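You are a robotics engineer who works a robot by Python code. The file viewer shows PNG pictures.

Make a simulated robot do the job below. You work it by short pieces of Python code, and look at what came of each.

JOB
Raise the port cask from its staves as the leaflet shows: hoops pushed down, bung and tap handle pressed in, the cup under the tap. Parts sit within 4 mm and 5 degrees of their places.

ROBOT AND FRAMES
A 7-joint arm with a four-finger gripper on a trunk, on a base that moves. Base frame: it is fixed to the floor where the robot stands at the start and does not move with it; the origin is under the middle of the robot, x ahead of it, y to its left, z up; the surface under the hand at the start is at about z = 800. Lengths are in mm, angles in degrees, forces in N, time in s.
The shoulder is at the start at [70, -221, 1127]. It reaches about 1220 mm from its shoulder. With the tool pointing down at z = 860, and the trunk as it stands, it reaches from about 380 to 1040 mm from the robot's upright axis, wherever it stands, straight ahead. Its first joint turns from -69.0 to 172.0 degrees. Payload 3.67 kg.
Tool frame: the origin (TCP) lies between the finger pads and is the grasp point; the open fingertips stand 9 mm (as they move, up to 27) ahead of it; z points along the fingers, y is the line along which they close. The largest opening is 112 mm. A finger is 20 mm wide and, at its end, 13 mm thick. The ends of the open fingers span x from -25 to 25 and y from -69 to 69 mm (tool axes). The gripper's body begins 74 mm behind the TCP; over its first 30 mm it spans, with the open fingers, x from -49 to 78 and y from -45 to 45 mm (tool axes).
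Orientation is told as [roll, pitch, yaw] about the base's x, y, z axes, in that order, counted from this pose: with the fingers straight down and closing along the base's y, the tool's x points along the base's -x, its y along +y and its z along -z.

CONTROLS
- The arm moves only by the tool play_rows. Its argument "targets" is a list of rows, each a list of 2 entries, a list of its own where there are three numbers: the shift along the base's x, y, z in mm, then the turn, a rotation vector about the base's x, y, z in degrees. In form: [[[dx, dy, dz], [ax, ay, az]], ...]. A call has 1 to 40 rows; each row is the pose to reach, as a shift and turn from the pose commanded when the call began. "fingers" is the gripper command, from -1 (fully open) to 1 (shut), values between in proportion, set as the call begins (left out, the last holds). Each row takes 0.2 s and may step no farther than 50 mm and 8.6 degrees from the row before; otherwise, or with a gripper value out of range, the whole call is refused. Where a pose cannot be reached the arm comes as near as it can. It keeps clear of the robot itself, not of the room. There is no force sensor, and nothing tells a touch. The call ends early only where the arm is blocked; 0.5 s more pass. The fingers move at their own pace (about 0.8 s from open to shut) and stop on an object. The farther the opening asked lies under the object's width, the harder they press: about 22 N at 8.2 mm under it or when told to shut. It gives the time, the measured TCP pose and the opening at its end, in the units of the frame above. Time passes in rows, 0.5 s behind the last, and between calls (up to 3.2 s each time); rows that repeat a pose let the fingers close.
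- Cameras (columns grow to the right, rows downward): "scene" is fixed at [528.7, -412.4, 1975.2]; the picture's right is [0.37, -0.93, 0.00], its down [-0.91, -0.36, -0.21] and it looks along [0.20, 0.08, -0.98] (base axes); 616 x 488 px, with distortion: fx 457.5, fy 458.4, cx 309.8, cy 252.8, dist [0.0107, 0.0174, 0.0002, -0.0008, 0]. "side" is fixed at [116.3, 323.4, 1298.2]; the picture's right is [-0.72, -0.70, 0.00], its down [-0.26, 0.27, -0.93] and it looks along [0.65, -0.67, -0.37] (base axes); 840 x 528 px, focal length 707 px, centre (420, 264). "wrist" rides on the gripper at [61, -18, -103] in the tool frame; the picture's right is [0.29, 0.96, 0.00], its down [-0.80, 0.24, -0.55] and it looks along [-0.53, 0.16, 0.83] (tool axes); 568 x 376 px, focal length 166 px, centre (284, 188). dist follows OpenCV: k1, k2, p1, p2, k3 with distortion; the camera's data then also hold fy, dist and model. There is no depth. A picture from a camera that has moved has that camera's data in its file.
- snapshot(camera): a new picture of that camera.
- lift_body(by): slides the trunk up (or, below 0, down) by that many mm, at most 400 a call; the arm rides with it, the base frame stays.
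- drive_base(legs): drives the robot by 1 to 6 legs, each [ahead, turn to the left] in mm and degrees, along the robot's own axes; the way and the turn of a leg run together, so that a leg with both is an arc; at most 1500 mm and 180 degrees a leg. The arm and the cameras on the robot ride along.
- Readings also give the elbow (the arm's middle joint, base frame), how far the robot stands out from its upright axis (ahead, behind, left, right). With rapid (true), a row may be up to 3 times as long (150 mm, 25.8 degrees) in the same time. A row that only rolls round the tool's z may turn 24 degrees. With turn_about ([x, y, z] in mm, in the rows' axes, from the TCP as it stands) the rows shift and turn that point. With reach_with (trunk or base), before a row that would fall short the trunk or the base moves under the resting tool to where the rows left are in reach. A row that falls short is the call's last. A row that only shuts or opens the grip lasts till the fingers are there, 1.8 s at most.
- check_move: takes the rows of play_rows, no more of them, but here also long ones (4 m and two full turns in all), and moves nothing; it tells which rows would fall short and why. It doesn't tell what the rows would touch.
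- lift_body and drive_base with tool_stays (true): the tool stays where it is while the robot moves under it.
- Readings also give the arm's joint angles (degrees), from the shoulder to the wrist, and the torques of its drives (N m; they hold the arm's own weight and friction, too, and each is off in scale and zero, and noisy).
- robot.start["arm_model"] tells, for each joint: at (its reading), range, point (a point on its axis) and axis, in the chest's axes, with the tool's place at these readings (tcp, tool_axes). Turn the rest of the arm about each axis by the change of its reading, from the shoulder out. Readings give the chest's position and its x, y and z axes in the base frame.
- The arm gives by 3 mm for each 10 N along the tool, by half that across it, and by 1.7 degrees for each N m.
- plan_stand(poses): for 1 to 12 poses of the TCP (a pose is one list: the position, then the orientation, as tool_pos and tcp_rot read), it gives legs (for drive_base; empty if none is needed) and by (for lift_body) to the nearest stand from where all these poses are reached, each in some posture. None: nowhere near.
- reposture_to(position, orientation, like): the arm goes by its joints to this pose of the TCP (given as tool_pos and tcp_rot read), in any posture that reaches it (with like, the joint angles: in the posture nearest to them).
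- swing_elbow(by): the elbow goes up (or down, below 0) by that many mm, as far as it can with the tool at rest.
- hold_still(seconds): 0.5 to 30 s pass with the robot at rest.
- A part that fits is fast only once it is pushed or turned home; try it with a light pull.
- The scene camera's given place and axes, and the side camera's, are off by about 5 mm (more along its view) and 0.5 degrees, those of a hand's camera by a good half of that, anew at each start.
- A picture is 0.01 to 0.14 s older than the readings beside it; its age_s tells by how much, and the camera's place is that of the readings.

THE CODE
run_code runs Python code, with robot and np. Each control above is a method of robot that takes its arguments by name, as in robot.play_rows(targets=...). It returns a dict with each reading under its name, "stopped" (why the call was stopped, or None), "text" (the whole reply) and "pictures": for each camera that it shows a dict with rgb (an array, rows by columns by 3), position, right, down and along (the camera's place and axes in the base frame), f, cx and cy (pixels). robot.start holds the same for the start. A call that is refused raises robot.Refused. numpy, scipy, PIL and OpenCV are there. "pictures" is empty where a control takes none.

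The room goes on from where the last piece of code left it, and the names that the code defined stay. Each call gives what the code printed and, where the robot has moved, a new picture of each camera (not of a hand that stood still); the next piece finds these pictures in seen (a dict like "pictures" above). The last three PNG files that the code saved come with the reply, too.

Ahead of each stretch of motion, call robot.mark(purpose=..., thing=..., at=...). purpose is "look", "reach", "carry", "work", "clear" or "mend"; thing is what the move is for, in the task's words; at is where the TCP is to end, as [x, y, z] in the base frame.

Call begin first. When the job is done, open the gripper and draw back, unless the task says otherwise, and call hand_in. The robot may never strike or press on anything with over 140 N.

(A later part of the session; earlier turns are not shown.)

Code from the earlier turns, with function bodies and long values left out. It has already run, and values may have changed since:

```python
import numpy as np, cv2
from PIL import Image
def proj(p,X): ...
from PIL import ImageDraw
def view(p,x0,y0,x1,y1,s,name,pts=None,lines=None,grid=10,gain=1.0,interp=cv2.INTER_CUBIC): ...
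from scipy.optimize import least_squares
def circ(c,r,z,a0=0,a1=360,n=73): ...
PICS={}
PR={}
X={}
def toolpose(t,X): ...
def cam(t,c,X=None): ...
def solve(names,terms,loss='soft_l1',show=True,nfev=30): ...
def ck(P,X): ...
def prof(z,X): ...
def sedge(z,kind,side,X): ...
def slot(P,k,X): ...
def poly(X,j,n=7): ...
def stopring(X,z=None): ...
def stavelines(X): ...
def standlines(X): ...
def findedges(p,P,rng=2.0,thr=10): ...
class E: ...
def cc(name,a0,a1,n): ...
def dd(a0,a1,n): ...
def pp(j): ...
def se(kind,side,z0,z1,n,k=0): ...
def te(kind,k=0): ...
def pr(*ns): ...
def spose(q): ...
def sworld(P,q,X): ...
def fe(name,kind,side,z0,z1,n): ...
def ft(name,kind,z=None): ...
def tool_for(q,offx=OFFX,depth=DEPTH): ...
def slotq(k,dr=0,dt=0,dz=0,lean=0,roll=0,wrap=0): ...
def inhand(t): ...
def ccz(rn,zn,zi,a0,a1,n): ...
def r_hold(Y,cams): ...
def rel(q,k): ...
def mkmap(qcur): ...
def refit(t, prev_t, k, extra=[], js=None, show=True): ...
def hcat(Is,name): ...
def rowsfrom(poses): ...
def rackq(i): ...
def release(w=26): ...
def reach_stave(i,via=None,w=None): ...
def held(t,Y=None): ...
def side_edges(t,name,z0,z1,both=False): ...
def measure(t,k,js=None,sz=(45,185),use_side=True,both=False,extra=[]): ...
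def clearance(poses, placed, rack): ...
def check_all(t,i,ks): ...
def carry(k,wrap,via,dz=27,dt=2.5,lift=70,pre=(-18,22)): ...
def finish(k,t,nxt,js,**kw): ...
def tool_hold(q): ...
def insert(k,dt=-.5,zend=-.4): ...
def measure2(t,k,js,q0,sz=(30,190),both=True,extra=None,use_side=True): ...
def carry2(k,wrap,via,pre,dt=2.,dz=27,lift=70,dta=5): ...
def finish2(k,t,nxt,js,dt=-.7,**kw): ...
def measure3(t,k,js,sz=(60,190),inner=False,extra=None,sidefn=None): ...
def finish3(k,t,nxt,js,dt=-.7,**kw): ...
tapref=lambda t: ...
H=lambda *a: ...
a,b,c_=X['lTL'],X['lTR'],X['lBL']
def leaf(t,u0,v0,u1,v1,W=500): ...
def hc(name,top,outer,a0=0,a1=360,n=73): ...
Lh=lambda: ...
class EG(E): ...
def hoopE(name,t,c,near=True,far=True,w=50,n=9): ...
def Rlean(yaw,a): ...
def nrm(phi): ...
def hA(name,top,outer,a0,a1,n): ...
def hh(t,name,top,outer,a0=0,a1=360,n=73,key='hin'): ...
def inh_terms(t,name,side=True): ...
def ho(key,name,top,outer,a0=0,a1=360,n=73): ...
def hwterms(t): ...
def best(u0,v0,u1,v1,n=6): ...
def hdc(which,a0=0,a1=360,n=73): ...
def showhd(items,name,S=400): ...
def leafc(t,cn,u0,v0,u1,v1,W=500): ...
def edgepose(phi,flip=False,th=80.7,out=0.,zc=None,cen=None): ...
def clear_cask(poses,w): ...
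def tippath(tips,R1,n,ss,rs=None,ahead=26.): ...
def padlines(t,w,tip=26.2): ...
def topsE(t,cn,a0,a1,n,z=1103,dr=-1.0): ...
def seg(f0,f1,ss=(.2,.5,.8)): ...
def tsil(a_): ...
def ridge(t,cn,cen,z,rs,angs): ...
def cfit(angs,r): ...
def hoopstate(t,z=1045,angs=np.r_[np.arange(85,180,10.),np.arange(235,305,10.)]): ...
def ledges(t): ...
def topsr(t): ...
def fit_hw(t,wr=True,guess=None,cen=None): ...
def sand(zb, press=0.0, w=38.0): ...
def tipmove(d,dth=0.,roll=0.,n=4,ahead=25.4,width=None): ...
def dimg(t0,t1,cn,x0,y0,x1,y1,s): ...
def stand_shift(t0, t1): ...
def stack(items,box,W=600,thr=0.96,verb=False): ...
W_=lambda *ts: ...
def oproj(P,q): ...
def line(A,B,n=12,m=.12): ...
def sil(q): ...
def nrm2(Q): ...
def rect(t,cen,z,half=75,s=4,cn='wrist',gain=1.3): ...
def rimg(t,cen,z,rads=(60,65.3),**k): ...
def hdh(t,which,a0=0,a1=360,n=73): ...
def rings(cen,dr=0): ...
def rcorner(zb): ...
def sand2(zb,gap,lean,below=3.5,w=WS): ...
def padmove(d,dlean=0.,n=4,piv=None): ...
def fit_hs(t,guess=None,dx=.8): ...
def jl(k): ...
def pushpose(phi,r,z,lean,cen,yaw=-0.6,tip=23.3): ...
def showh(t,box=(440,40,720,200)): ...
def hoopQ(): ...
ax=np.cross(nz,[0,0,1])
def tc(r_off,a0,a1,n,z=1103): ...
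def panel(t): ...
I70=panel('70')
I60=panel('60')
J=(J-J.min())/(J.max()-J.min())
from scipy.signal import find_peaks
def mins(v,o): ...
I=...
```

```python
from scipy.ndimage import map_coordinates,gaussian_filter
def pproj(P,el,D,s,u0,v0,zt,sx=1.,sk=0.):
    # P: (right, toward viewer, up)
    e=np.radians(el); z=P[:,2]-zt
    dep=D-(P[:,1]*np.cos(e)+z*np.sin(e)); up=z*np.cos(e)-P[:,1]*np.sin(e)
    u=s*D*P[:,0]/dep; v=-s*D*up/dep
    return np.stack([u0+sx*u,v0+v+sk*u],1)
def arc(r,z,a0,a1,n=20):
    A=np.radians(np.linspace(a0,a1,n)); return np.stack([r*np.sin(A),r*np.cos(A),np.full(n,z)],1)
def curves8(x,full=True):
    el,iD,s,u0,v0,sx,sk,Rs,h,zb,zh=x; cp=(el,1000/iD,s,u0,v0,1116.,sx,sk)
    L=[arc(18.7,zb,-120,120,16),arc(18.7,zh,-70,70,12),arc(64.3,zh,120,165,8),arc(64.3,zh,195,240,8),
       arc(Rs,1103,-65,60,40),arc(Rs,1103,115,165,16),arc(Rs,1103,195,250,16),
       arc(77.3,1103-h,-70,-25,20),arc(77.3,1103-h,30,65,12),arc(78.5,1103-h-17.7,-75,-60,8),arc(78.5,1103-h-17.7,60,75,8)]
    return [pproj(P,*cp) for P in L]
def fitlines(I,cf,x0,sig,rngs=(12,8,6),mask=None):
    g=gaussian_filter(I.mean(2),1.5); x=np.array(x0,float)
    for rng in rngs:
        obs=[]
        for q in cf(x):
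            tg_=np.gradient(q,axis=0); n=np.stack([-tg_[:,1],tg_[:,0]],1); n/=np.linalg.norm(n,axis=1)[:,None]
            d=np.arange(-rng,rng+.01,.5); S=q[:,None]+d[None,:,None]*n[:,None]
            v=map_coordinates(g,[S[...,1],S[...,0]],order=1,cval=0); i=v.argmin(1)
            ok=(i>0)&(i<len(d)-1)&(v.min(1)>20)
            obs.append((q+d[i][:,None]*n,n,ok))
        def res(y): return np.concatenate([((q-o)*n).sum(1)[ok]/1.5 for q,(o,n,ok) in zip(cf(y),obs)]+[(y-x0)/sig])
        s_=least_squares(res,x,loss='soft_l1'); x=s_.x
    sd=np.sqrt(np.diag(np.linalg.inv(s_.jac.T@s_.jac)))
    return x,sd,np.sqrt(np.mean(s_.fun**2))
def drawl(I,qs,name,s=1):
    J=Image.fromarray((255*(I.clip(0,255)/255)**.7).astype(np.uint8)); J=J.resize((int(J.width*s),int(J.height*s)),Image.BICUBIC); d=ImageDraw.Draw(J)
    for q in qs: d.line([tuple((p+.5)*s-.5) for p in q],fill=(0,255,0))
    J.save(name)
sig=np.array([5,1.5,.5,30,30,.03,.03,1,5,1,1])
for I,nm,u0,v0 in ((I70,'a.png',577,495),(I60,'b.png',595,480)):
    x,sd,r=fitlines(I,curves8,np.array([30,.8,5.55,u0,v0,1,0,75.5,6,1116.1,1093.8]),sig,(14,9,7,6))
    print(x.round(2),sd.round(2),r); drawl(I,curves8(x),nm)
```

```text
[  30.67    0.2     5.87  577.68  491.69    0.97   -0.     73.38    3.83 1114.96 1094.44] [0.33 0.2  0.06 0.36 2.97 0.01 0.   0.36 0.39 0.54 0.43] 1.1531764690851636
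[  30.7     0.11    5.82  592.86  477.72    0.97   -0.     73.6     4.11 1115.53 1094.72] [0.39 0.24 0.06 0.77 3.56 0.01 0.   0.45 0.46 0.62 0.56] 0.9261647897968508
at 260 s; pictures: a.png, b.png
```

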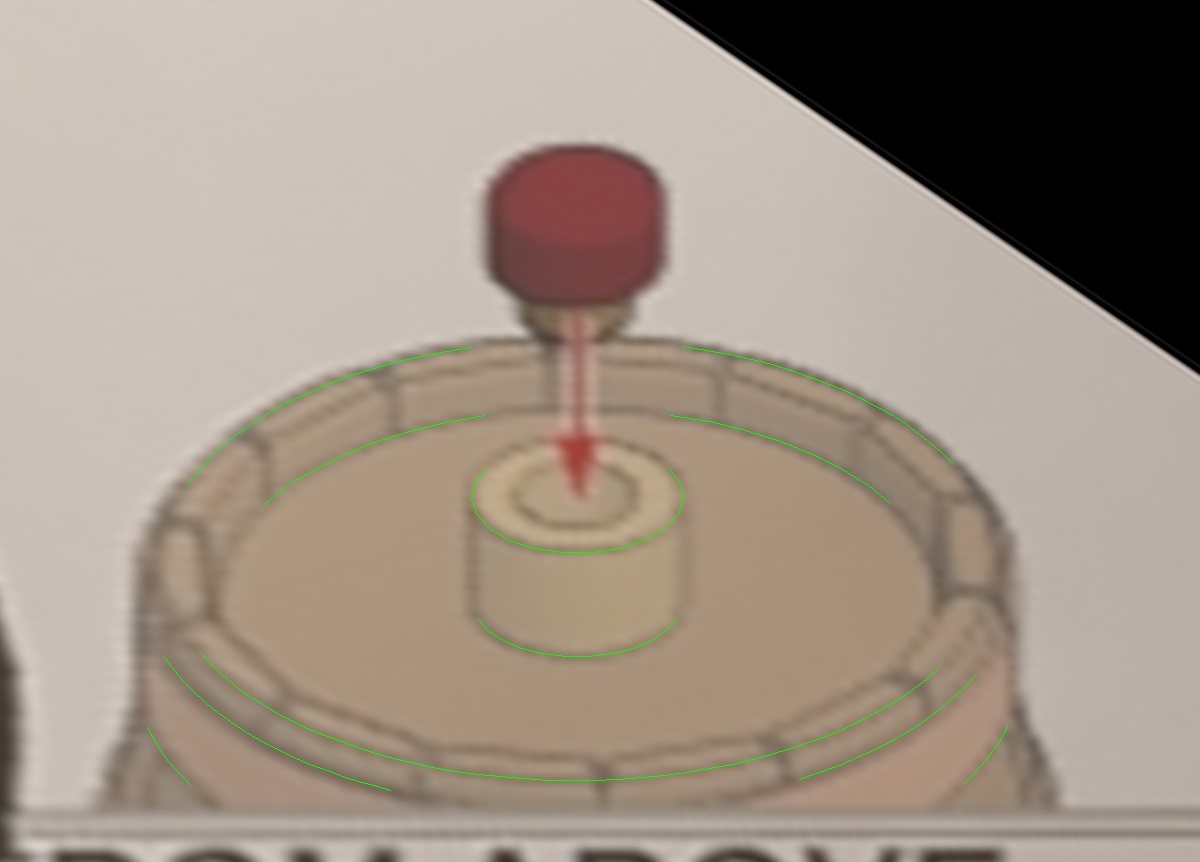

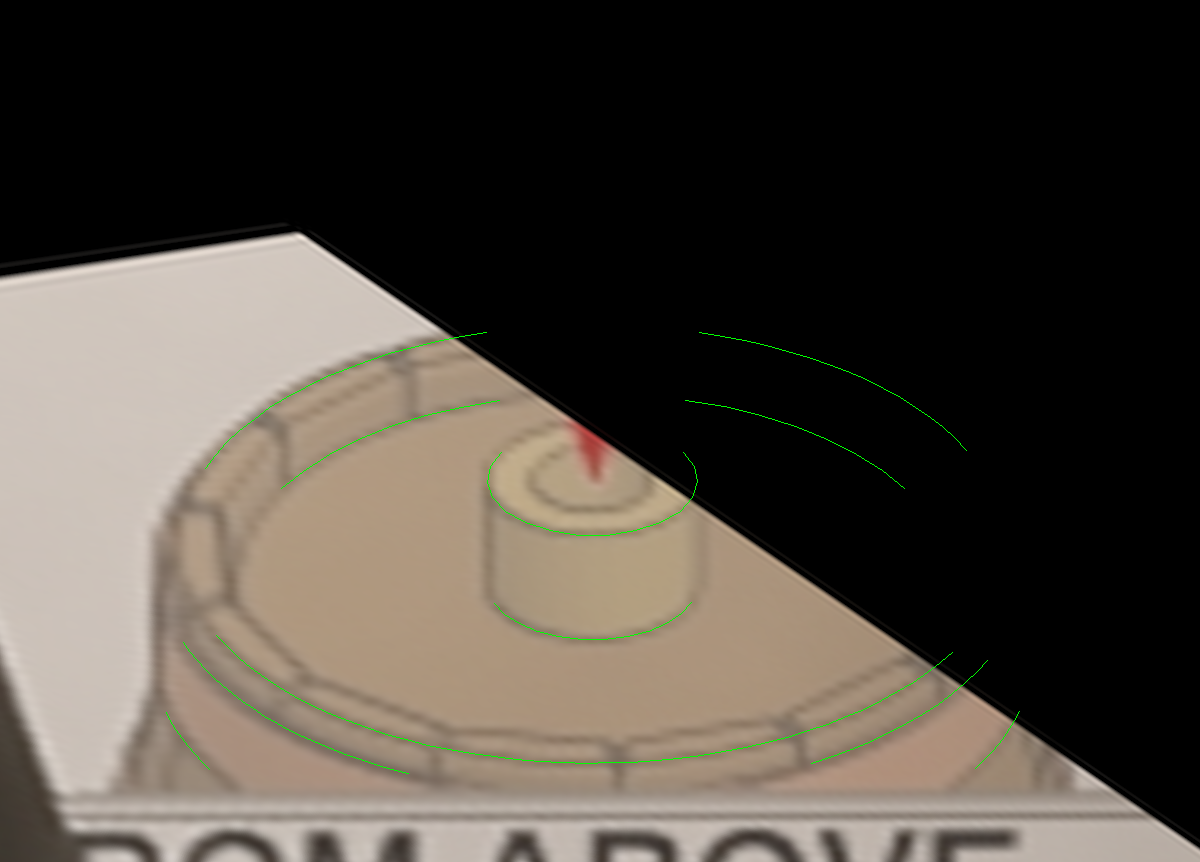

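```python
def curves8(x):
    el,iD,s,u0,v0,sx,sk,Rs,h,zb,zh,Rb,Rh=x; cp=(el,1000/max(iD,1e-3),s,u0,v0,1116.,sx,sk)
    vl=lambda sg: np.array([[sg*78.2,0,1103-h-k] for k in np.linspace(11,17,6)])
    L=[arc(Rb,zb,-120,120,16),arc(Rb,zh,-70,70,12),arc(Rh,zh,120,165,8),arc(Rh,zh,195,240,8),
       arc(Rs,1103,-65,60,40),arc(Rs-.3,1103,115,165,16),arc(Rs-.3,1103,195,250,16),
       arc(77.3,1103-h,-70,-25,20),arc(77.3,1103-h,30,65,12),arc(78.5,1103-h-17.7,-74,-58,12),arc(78.5,1103-h-17.7,58,74,12),vl(-1),vl(1)]
    return [pproj(P,*cp) for P in L]
sig=np.array([5,.3,.5,30,30,.02,.03,1,5,.7,.7,1,1])
for I,nm,u0,v0 in ((I70,'a.png',577,495),(I60,'b.png',594,480)):
    x,sd,r=fitlines(I,curves8,np.array([32,.1,5.55,u0,v0,1,0,75.,5.5,1116.1,1093.8,19.3,65]),sig,(9,7,6,6))
    print(x.round(2),sd.round(2),r); drawl(I,curves8(x),nm)
t='82'
PR['hn']=(np.array([656.5,-400,1078,0,0]),np.array([1.,1.,30,5,5]))
terms=[E(t,'side',ho('hn','ht',0,1,50,200,30),0.4,5),E(t,'side',ho('hn','ht',1,0,60,190,30),0.4,5),EG(t,'scene',ho('hn','ht',1,1,30,110,14),0.5,6),E(t,'wrist',ho('hn','ht',1,1,130,230,30),0.5,8)]
for rng in (2.5,1.5,1.5):
    for t_ in terms: t_.find(rng)
    solve(['hn'],terms,show=False)
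solve(['hn'],terms)
I3=view(cam(t,'side'),435,115,595,190,7.5,'c.png',lines=[ho('hn','ht',1,1,30,235)(X),ho('hn','ht',0,1,30,235)(X),(circ(X['tops'][:2],74.6,1103),(255,0,255))],grid=20)
```

```text
[  29.85    0.      5.87  577.    493.79    0.95   -0.     75.28    5.49 1115.59 1095.27   19.56   65.13] [0.24 0.32 0.04 0.3  0.68 0.01 0.   0.18 0.17 0.21 0.18 0.15 0.3 ] 1.0096537487485042
[  30.06    0.15    5.85  594.29  475.52    0.95   -0.     74.74    4.98 1115.47 1095.04   19.48   64.64] [0.32 0.2  0.05 0.8  3.17 0.01 0.   0.27 0.29 0.59 0.51 0.18 0.42] 0.8872473056161381
rms 0.9309547682452283 102
hn [ 656.86 -397.44 1076.46    1.26    0.15] +- [0.1  0.19 0.27 0.21 0.17]
at 260 s; pictures: a.png, b.png, c.png
```

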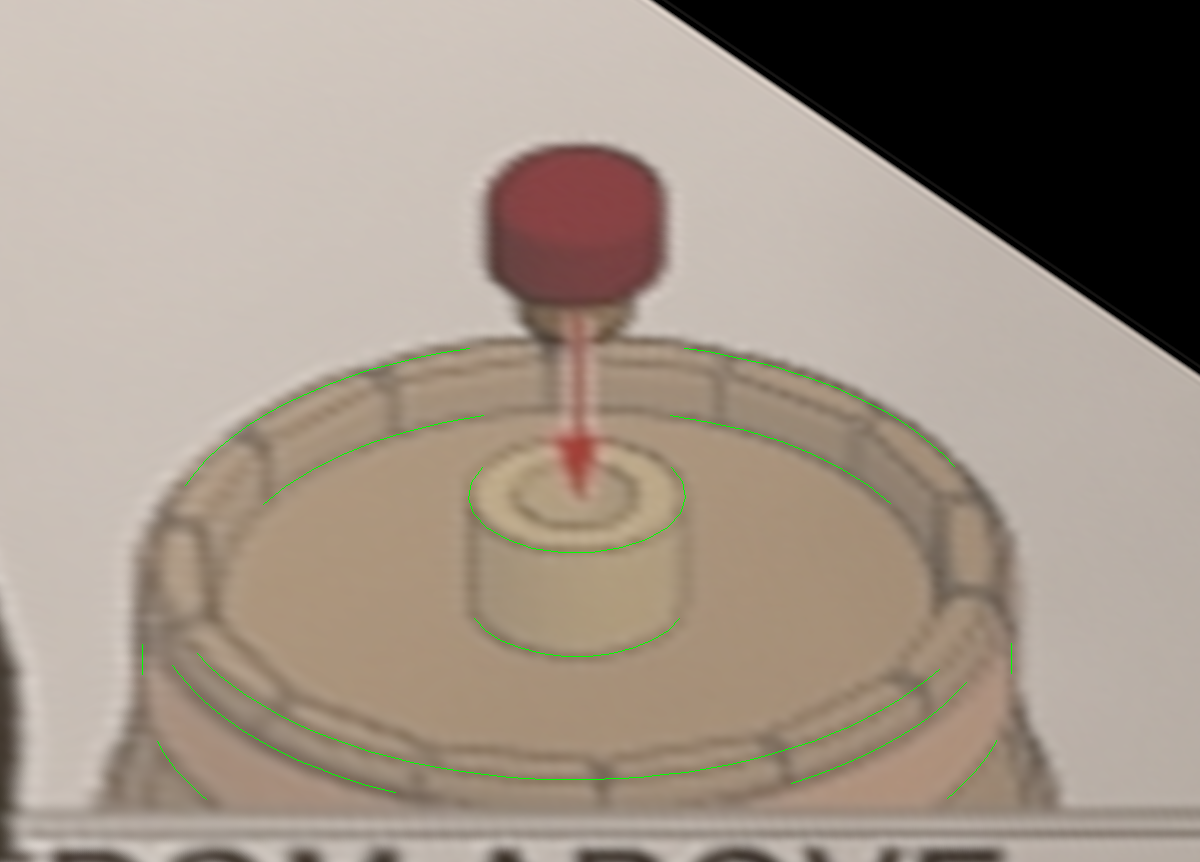

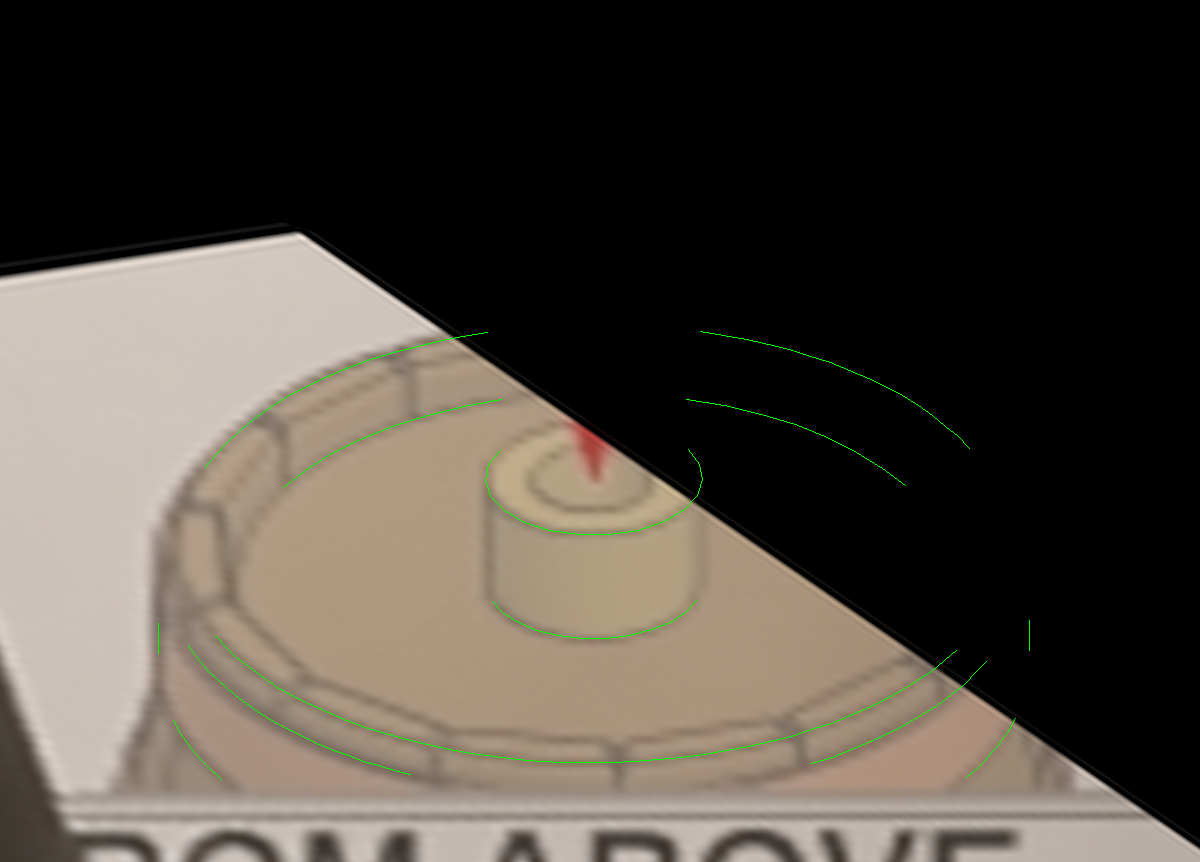

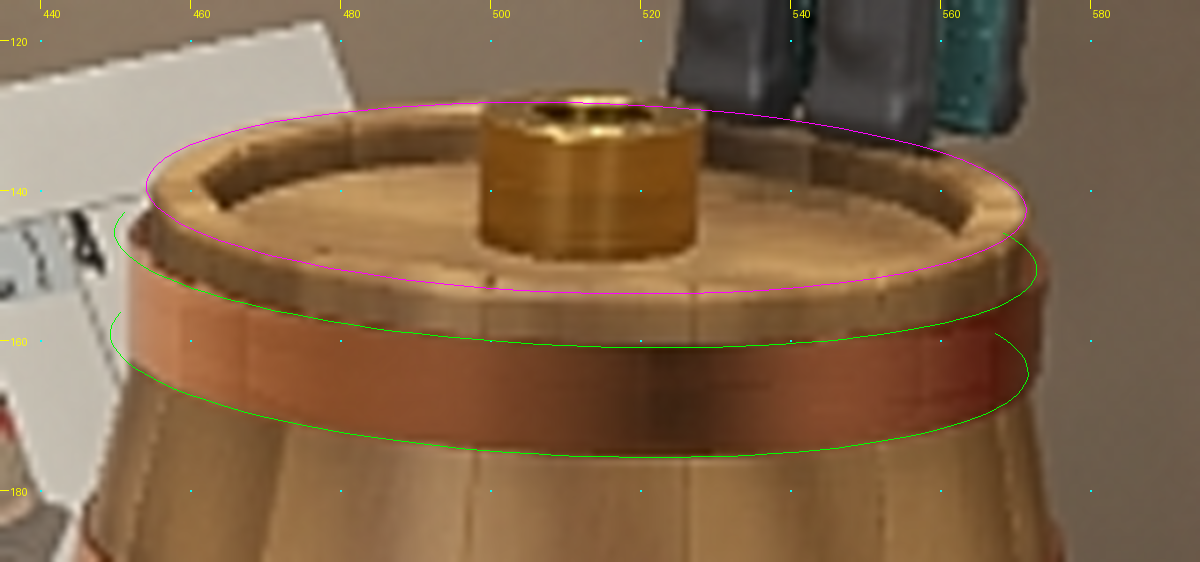

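```python
Is=[]
cand=[]
for t in PICS:
    c=cam(t,'wrist'); P=a+np.array([.19,.2,.19])[:,None]*(b-a)+np.array([.85,.85,.86])[:,None]*(c_-a)
    if ((P[0]-c['position'])@c['along'])<20: continue
    q=proj(c,P)
    if 0<q[0,0]<568 and 0<q[0,1]<376:
        I=leafc(t,'wrist',0.02,0.68,0.27,0.99,W=200)
        sc=np.linalg.norm(q[2]-q[0])/3.0
        if I.mean()>70: cand.append((t,round(sc,2),round(I.mean())))
print(cand)
cand.sort(key=lambda z:-z[1])
W=Image.new('RGB',(1500,1080))
for i,(t,sc,m) in enumerate(cand[:20]):
    I=Image.fromarray(leafc(t,'wrist',0.02,0.68,0.27,0.99,W=300).clip(0,255).astype(np.uint8)); ImageDraw.Draw(I).text((2,2),t+' '+str(sc),fill=(255,0,0)); W.paste(I,((i%5)*300,(i//5)*270))
W.save('a.png')
I=leafc('70','wrist',0.77,0.72,0.95,0.99,W=700); Image.fromarray((255*(I.clip(0,255)/255)**.6).astype(np.uint8)).save('b.png')
```

```text
[('0', np.float64(0.28), 131), ('1', np.float64(0.3), 115), ('2', np.float64(0.48), 134), ('3', np.float64(0.48), 132), ('4', np.float64(0.45), 138), ('5', np.float64(0.52), 146), ('6', np.float64(0.57), 148), ('7', np.float64(0.49), 140), ('8', np.float64(0.61), 153), ('9', np.float64(0.68), 148), ('10', np.float64(0.5), 135), ('11', np.float64(0.69), 74), ('12r', np.float64(0.5), 137), ('17', np.float64(0.39), 95), ('18', np.float64(0.44), 79), ('18r', np.float64(0.52), 139), ('19', np.float64(0.34), 133), ('20', np.float64(0.38), 129), ('20r', np.float64(0.54), 138), ('21', np.float64(0.33), 128), ('22', np.float64(0.36), 131), ('22r', np.float64(0.57), 139), ('23', np.float64(0.32), 109), ('24', np.float64(0.31), 111), ('25', np.float64(0.33), 116), ('26', np.float64(0.35), 112), ('26r', np.float64(0.61), 146), ('28r', np.float64(0.65), 139), ('76', np.float64(0.34), 96)]
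at 260 s; pictures: a.png, b.png
```

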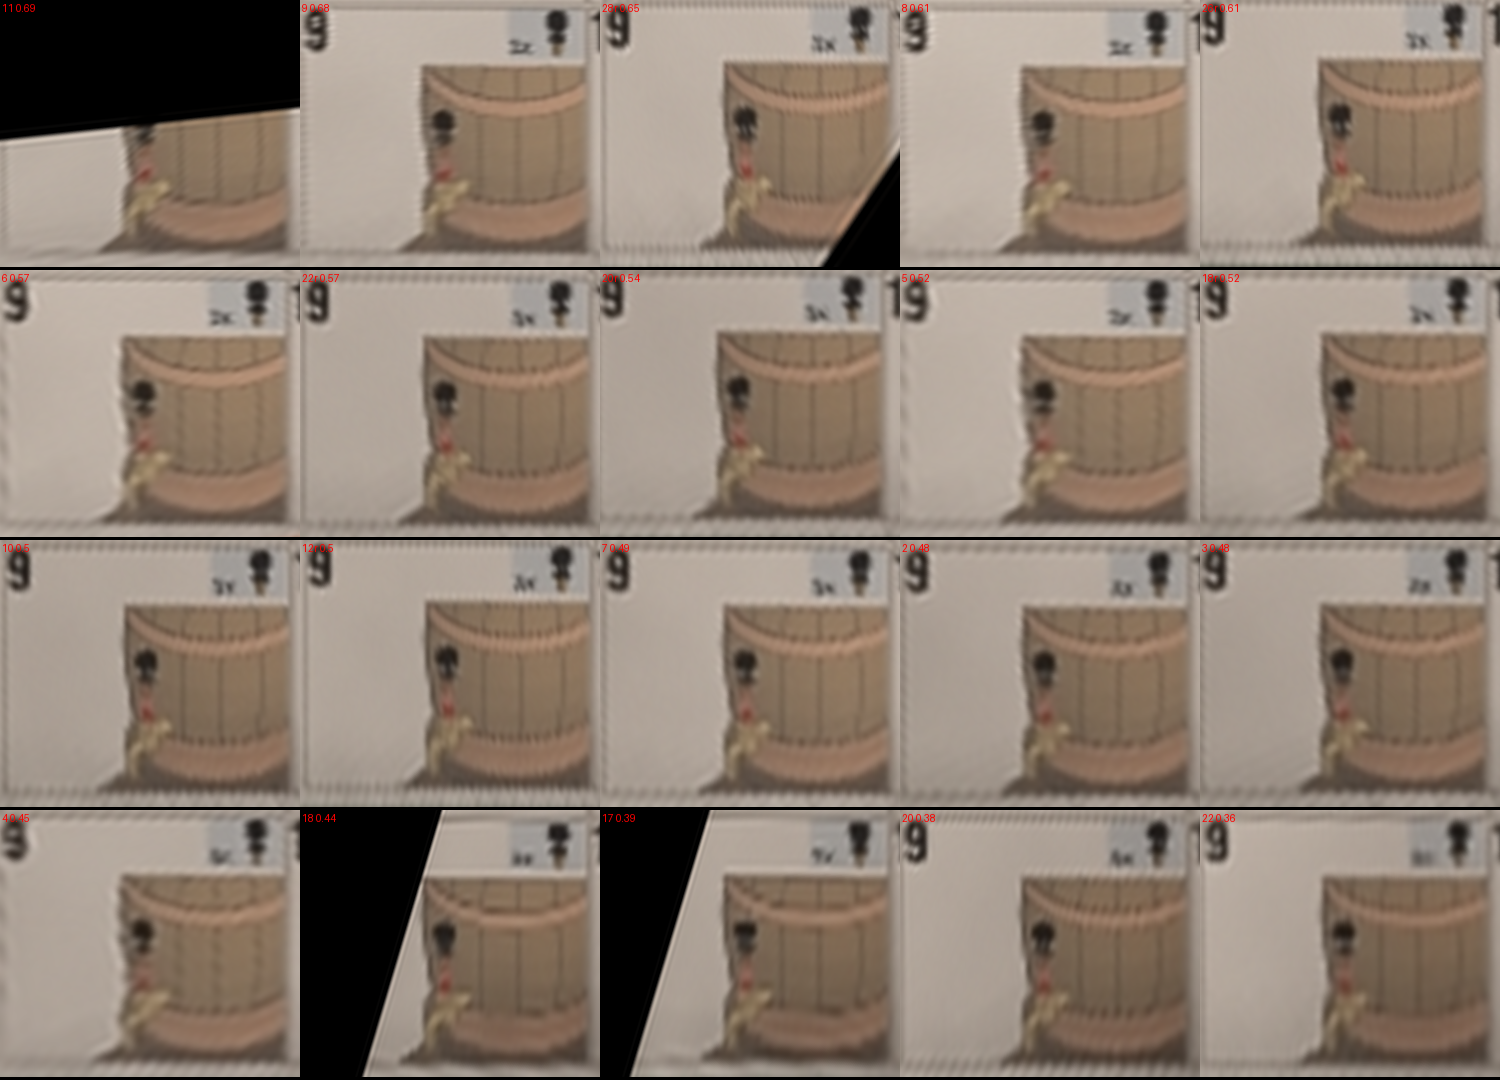

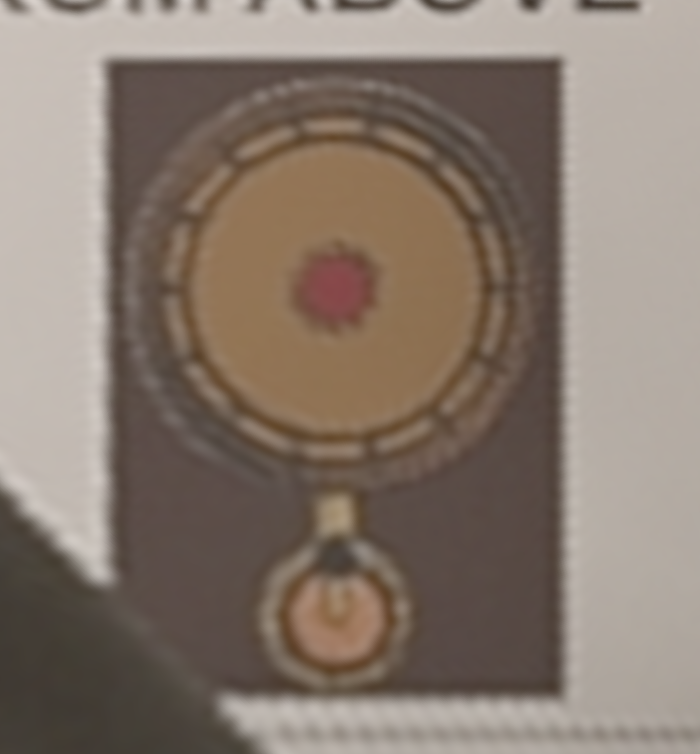

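```python
box=(0.11,0.745,0.265,0.975)
S9=stack([(t,'wrist') for t in ('9','8','22r','20r','18r','10','12r','7','26r','6','5','2')],box,W=900,thr=0.9)
S9=S9.astype(np.float32)
J=(S9-40)/(200-40); Image.fromarray((255*J.clip(0,1)).astype(np.uint8)).save('a.png')
g=S9.mean(2); red=S9[...,0]-S9[...,1]
for x0 in (440,480,520,560): 
    print(x0,mins(g[:,x0-12:x0+12].mean(1),0))
print(mins(g[380:460].mean(0),0))
print(S9.shape)
print({k:X[k] for k in ('rim','rimo','gro','zf','ped','stv')})
```

```text
['9', '8', '22r', '20r', '18r', '10', '12r', '7', '26r', '6', '5', '2']
440 [(72, 192), (128, 205), (204, 181), (305, 198), (641, 186), (705, 163), (784, 200), (923, 132)]
480 [(73, 200), (127, 208), (207, 185), (310, 195), (630, 189), (706, 170), (788, 200), (924, 131)]
520 [(78, 185), (144, 191), (204, 180), (315, 186), (392, 189), (641, 178), (703, 167), (789, 200), (924, 132)]
560 [(73, 198), (142, 209), (206, 190), (312, 199), (644, 188), (705, 167), (787, 201), (924, 132)]
[(108, 170), (179, 117), (277, 191), (349, 178), (531, 182), (734, 185), (816, 203)]
(959, 900, 3)
{'rim': array([ 82.43, 929.74]), 'rimo': array([83.19]), 'gro': array([76.41]), 'zf': array([884.58]), 'ped': array([ 88., 884.]), 'stv': array([ 65.33,  10.49,  13.54,  19.06,   0.66, 218.36,   0.16])}
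at 260 s; pictures: a.png
```

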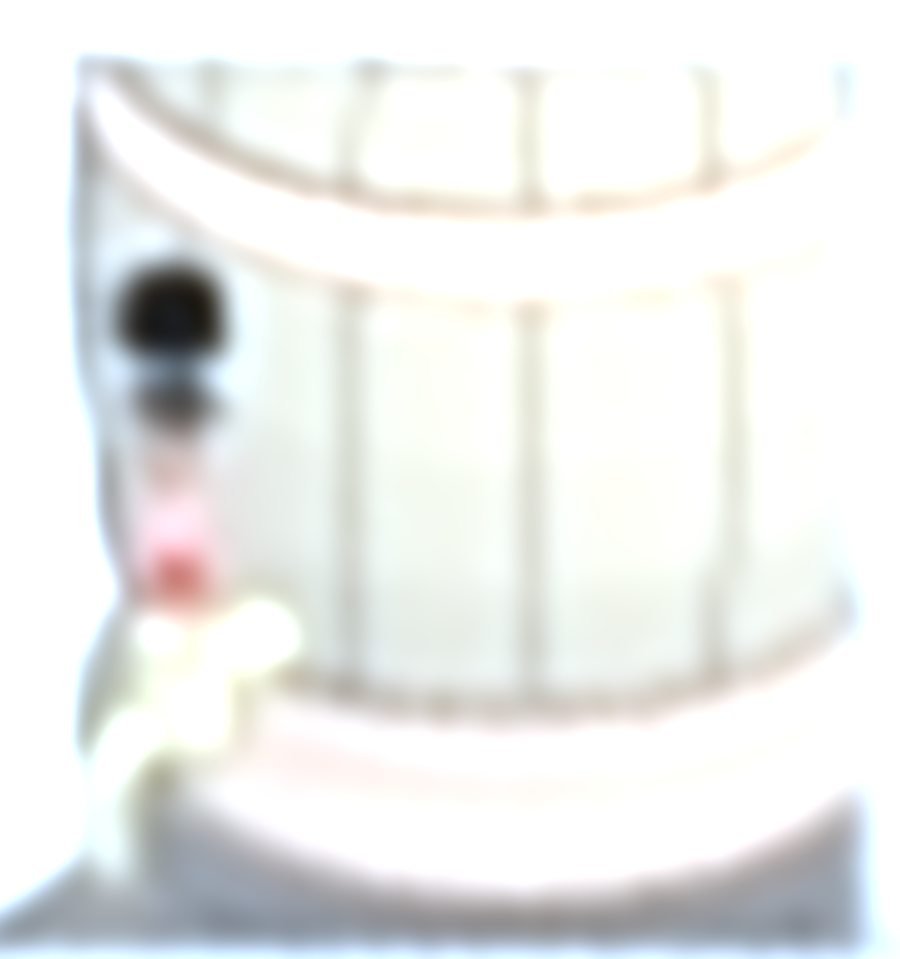

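```python
hw_keep=X['hw'].copy()
for t in ('41','49','54','55','57','58','59','60','69','70','71','75','76','77','79','82'):
    X['hw']=hw_keep.copy(); 
    try: fit_hs(t,[1029,0,0],0.5)
    except Exception as e: print(t,e)
X['hw']=hw_keep.copy()
```

```text
41 hw [ 655.54 -399.92 1028.22    0.13   -1.78] z at 0,45,.. [1030.9 1030.3 1028.4 1026.5 1025.5 1026.2 1028.  1030. ]
49 hw [ 656.64 -400.35 1032.65   -2.74    2.95] z at 0,45,.. [1028.2 1026.6 1028.5 1032.9 1037.1 1038.7 1036.8 1032.4]
54 hw [ 657.9  -400.7  1030.27    0.19    1.9 ] z at 0,45,.. [1027.4 1028.4 1030.6 1032.5 1033.1 1032.1 1030.  1028. ]
55 hw [ 657.86 -400.68 1030.23    0.27    1.88] z at 0,45,.. [1027.4 1028.5 1030.6 1032.5 1033.1 1031.9 1029.8 1027.9]
57 hw [ 657.91 -400.68 1030.22    0.29    1.88] z at 0,45,.. [1027.4 1028.5 1030.6 1032.5 1033.  1031.9 1029.8 1027.9]
58 hw [ 656.68 -400.53 1029.86    0.57    2.23] z at 0,45,.. [1026.5 1028.1 1030.7 1032.8 1033.2 1031.6 1029.  1026.9]
59 hw [ 657.93 -400.69 1030.09    0.37    1.9 ] z at 0,45,.. [1027.2 1028.5 1030.7 1032.5 1032.9 1031.7 1029.5 1027.7]
60 hw [ 657.86 -400.59 1030.22    0.29    1.9 ] z at 0,45,.. [1027.4 1028.5 1030.7 1032.5 1033.1 1031.9 1029.8 1027.9]
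69 hw [ 657.07 -400.35 1027.8    -0.03    0.12] z at 0,45,.. [1027.6 1027.6 1027.8 1027.9 1028.  1028.  1027.8 1027.7]
70 hw [ 657.99 -400.55 1028.31   -0.4    -0.23] z at 0,45,.. [1028.7 1028.1 1027.7 1027.6 1028.  1028.5 1028.9 1029. ]
71 hw [ 657.14 -400.25 1027.62    0.13    0.16] z at 0,45,.. [1027.4 1027.6 1027.8 1027.9 1027.9 1027.7 1027.4 1027.3]
75 hw [ 657.6  -400.29 1027.78   -0.03   -0.07] z at 0,45,.. [1027.9 1027.8 1027.7 1027.7 1027.7 1027.7 1027.8 1027.9]
76 hw [ 657.55 -400.31 1027.05    0.06    1.02] z at 0,45,.. [1025.5 1026.  1027.2 1028.2 1028.6 1028.1 1027.  1025.9]
77 hw [ 657.99 -400.56 1027.51   -0.28    0.92] z at 0,45,.. [1026.1 1026.2 1027.1 1028.2 1028.9 1028.8 1027.9 1026.8]
79 hw [ 658.65 -400.34 1027.92   -0.47    0.66] z at 0,45,.. [1026.9 1026.7 1027.2 1028.1 1028.9 1029.1 1028.6 1027.7]
82 hw [ 657.01 -399.94 1027.1     0.23    1.24] z at 0,45,.. [1025.2 1026.  1027.5 1028.7 1029.  1028.2 1026.7 1025.5]
at 260 s; pictures: none, as the robot has not moved
```

```python
X['tops'][:]=[656.5,-400.1,74.6]
def bossc(r,a0=0,a1=360,n=30,z=1116.): return lambda X: circ(X['tops'][:2],r,z,a0,a1,n)
def fitT(t,extra=[],show=True,a0=20,a1=140):
    terms=[E(t,'wrist',tc(0,a0,a1,30),0.4,8),E(t,'wrist',bossc(10.8),0.5,8)]+extra
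    for rng in (3,2,1.5):
        for t_ in terms: t_.find(rng)
        solve(['T'+t],terms,show=False)
    tp,tR=toolpose(t,X); print(t,'true',tp.round(1),'true-cmd',(tp-PICS[t]['wrist']['cp']).round(2)); return tp-PICS[t]['wrist']['cp']
t='82'
off82=fitT('82',[E(t,'wrist',tc(0,150,220,20),0.4,8)],a0=20,a1=90)
PR['hn']=(np.array([656.5,-400.1,1078,0,0]),np.array([.3,.3,30,5,5])); X['hn'][:]=[656.5,-400.1,1077,0,0]
def fit_hn(t,wr=True):
    terms=[E(t,'side',ho('hn','ht',0,1,55,200,30),0.4,5),E(t,'side',ho('hn','ht',1,1,60,190,30),0.4,5)]
    if wr: terms+=[E(t,'wrist',ho('hn','ht',1,1,130,235,30),0.5,8)]
    for rng in (2,1.5,1.2):
        for t_ in terms: t_.find(rng)
        solve(['hn'],terms,show=False)
    print(t,'hn',X['hn'].round(2),'top z at 0,45..',ho('hn','ht',1,0,0,315,8)(X)[:,2].round(1))
fit_hn('82')
I1=view(cam(t,'wrist'),280,70,490,250,5.4,'a.png',lines=[ho('hn','ht',1,1)(X),(tc(0,0,360,73)(X),(255,0,255)),(bossc(10.8)(X),(255,0,255))],grid=20)
I3=view(cam(t,'side'),435,115,595,190,7.5,'c.png',lines=[ho('hn','ht',1,1,30,235)(X),ho('hn','ht',0,1,30,235)(X),(tc(0,0,360,73)(X),(255,0,255))]+padlines(t,14.4,25.3),grid=20)
```

```text
82 true [ 657.5 -478.  1131. ] true-cmd [-1.23 -3.15  2.47]
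82 hn [ 656.26 -400.26 1075.95    1.11    0.71] top z at 0,45.. [1092.7 1094.  1095.1 1095.4 1094.6 1093.3 1092.2 1092. ]
at 260 s; pictures: a.png, c.png
```

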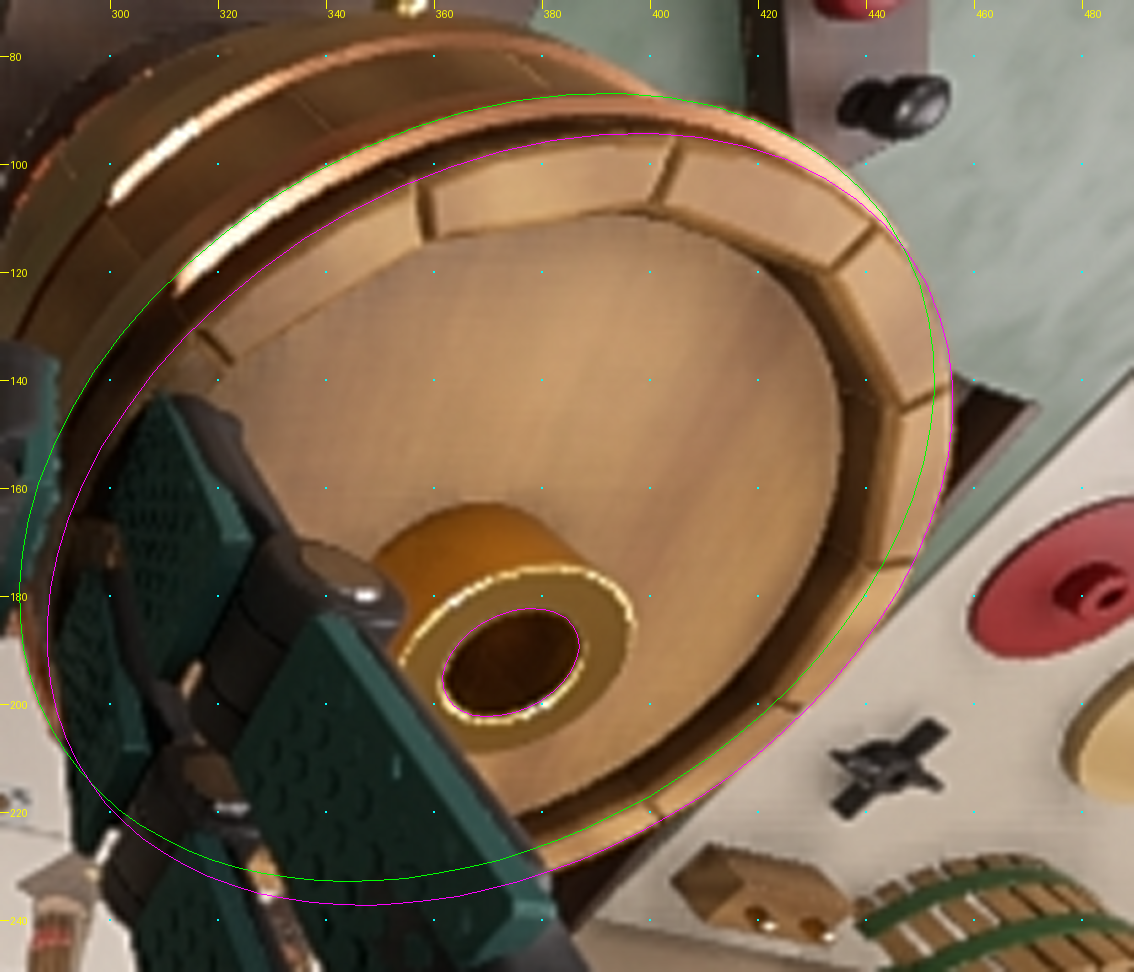

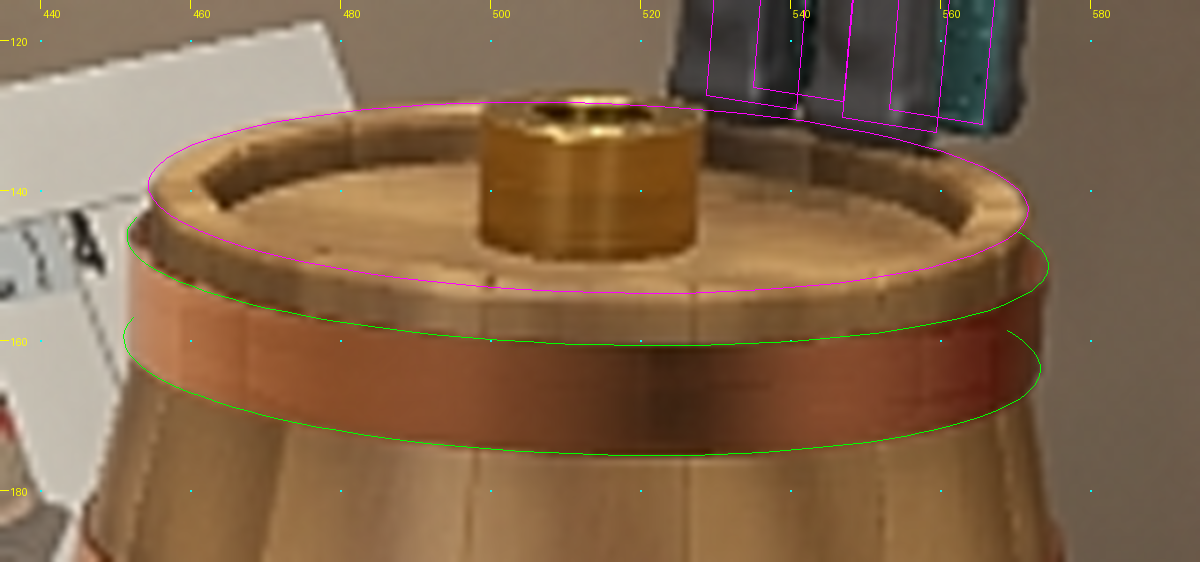

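```python
Wf=1674; 
def full(t,cn): return leafc(t,cn,0,0,1,1,W=Wf)
refs=[full(t,'scene') for t in ('0',)]
REF=refs[0]; Hf=REF.shape[0]; print(REF.shape)
def hp(I,s1=4,s2=25):
    g=I.mean(2); return (cv2.GaussianBlur(g,(0,0),s1)/(cv2.GaussianBlur(g,(0,0),s2)+5)).astype(np.float32)
def validmask(I):
    g=cv2.GaussianBlur(I.mean(2),(0,0),25); ref=cv2.GaussianBlur(REF.mean(2),(0,0),25); r=g/ref; m=np.percentile(r,85)
    ok=(r>0.8*m)&(I.min(2)>0.5)
    return cv2.erode(ok.astype(np.uint8),np.ones((41,41),np.uint8))
AL={}
for t,cn in [('0','side'),('9','wrist'),('8','wrist'),('6','wrist'),('5','wrist'),('4','wrist'),('22r','wrist'),('20r','wrist'),('18r','wrist'),('10','wrist'),('7','wrist'),('12r','wrist'),('26r','wrist'),('2','wrist'),('70','wrist')]:
    I=full(t,cn); m=validmask(I)
    M=np.eye(3,dtype=np.float32)
    try:
        for s1 in (10,6):
            cc,M=cv2.findTransformECC(hp(REF,s1*.7),hp(I,s1),M,cv2.MOTION_HOMOGRAPHY,(3,60,1e-6),m)
        J=cv2.warpPerspective(I,M,(Wf,Hf),flags=cv2.INTER_LINEAR|cv2.WARP_INVERSE_MAP)
        p0=np.array([320,1030,1.]); f=lambda p:(M@p)[:2]/(M@p)[2]
        print(t,cn,round(cc,3),'cover',m.mean().round(2),'local scale',(f(p0+[10,0,0])-f(p0)).round(2)/10,(f(p0+[0,10,0])-f(p0)).round(2)/10)
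        AL[(t,cn)]=(J,cc,M)
    except Exception as e: print(t,'fail')
Image.fromarray(AL[('9','wrist')][0].clip(0,255).astype(np.uint8)).resize((1116,802)).save('a.png')
Image.fromarray(AL[('0','side')][0].clip(0,255).astype(np.uint8)).resize((1116,802)).save('b.png')
```

```text
(1202, 1674, 3)
0 side 0.902 cover 0.82 local scale [ 1. -0.] [-0.  1.]
9 wrist 0.972 cover 0.17 local scale [1. 0.] [0. 1.]
8 wrist 0.962 cover 0.19 local scale [1. 0.] [0.01 1.  ]
6 wrist 0.972 cover 0.28 local scale [ 1. -0.] [0. 1.]
5 wrist 0.977 cover 0.31 local scale [ 1. -0.] [0. 1.]
4 wrist 0.977 cover 0.38 local scale [1. 0.] [0. 1.]
22r wrist 0.975 cover 0.28 local scale [1.01 0.  ] [-0.    1.01]
20r wrist 0.975 cover 0.35 local scale [1. 0.] [-0.  1.]
18r wrist 0.976 cover 0.4 local scale [ 1. -0.] [-0.  1.]
10 wrist 0.982 cover 0.47 local scale [1. 0.] [-0.  1.]
7 wrist 0.98 cover 0.52 local scale [1. 0.] [-0.  1.]
12r wrist 0.98 cover 0.37 local scale [1. 0.] [-0.  1.]
26r wrist 0.959 cover 0.23 local scale [1. 0.] [-0.  1.]
2 wrist 0.971 cover 0.53 local scale [ 1.01 -0.  ] [-0.    1.01]
70 wrist 0.836 cover 0.13 local scale [0.77 0.03] [0.   0.88]
at 260 s; pictures: a.png, b.png
```

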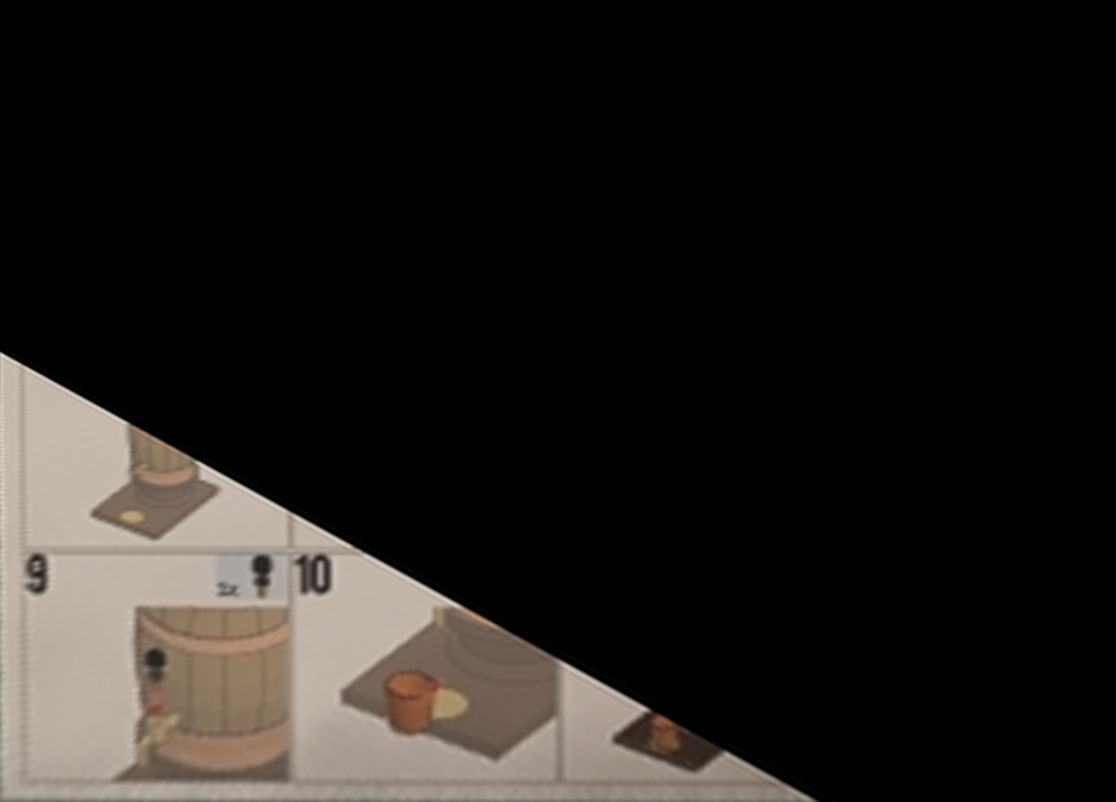

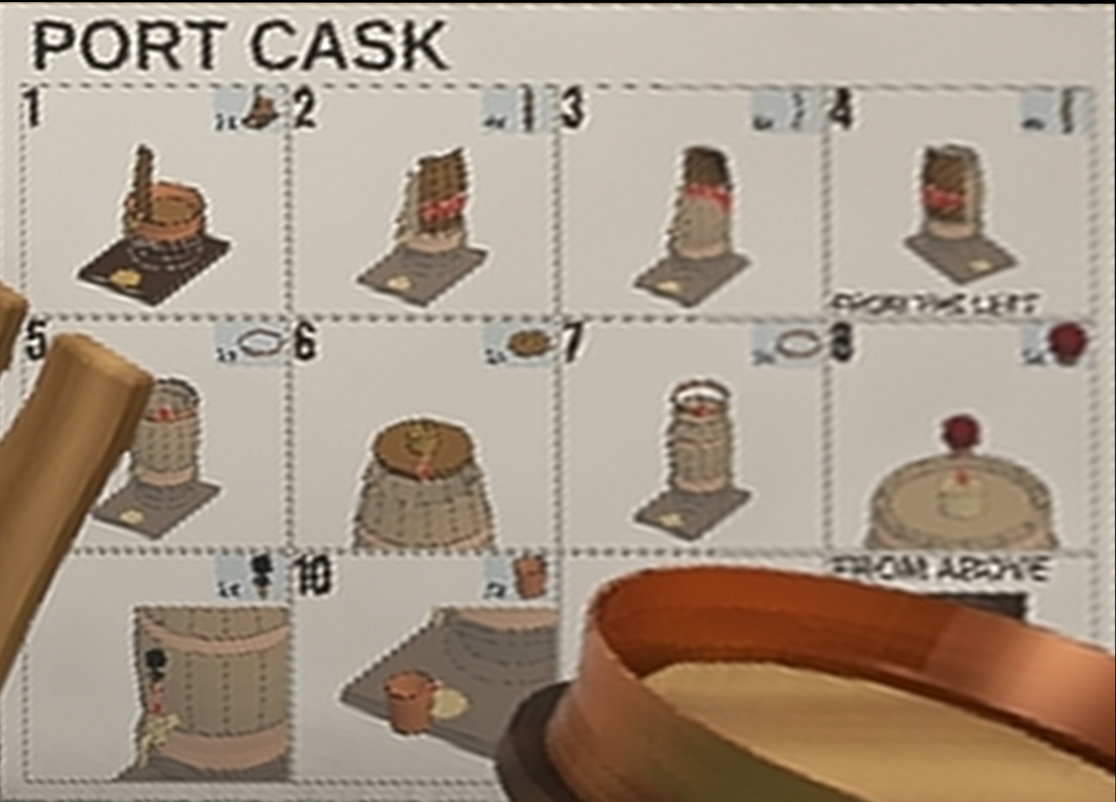

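```python
cand=[]
for t in PICS:
    c=cam(t,'wrist'); P=a+np.array([.38,.39,.38])[:,None]*(b-a)+np.array([.64,.64,.65])[:,None]*(c_-a)
    if ((P[0]-c['position'])@c['along'])<20: continue
    q=proj(c,P)
    if 5<q[0,0]<563 and 5<q[0,1]<371:
        I=leafc(t,'wrist',0.29,0.5,0.48,0.70,W=200)
        sc=np.linalg.norm(q[2]-q[0])/3.0
        if I.mean()>70: cand.append((t,round(float(sc),2),round(I.mean())))
cand.sort(key=lambda z:-z[1]); print(cand)
W=Image.new('RGB',(1500,920))
for i,(t,sc,m) in enumerate(cand[:20]):
    I=Image.fromarray(leafc(t,'wrist',0.29,0.5,0.48,0.70,W=300).clip(0,255).astype(np.uint8)); ImageDraw.Draw(I).text((2,2),t+' '+str(sc),fill=(255,0,0)); W.paste(I,((i%5)*300,(i//5)*230))
W.save('a.png')
```

```text
[('6', 0.99, 110), ('41', 0.92, 87), ('5', 0.88, 121), ('39', 0.85, 76), ('12r', 0.81, 142), ('20r', 0.76, 108), ('10', 0.74, 146), ('4', 0.7, 138), ('18r', 0.7, 144), ('7', 0.68, 147), ('2', 0.64, 142), ('3', 0.64, 139), ('16', 0.63, 116), ('15', 0.56, 133), ('69', 0.55, 144), ('18', 0.49, 140), ('17', 0.43, 137), ('20', 0.42, 135), ('19', 0.38, 138), ('82', 0.36, 71), ('75', 0.35, 96), ('0', 0.32, 147)]
at 260 s; pictures: a.png
```

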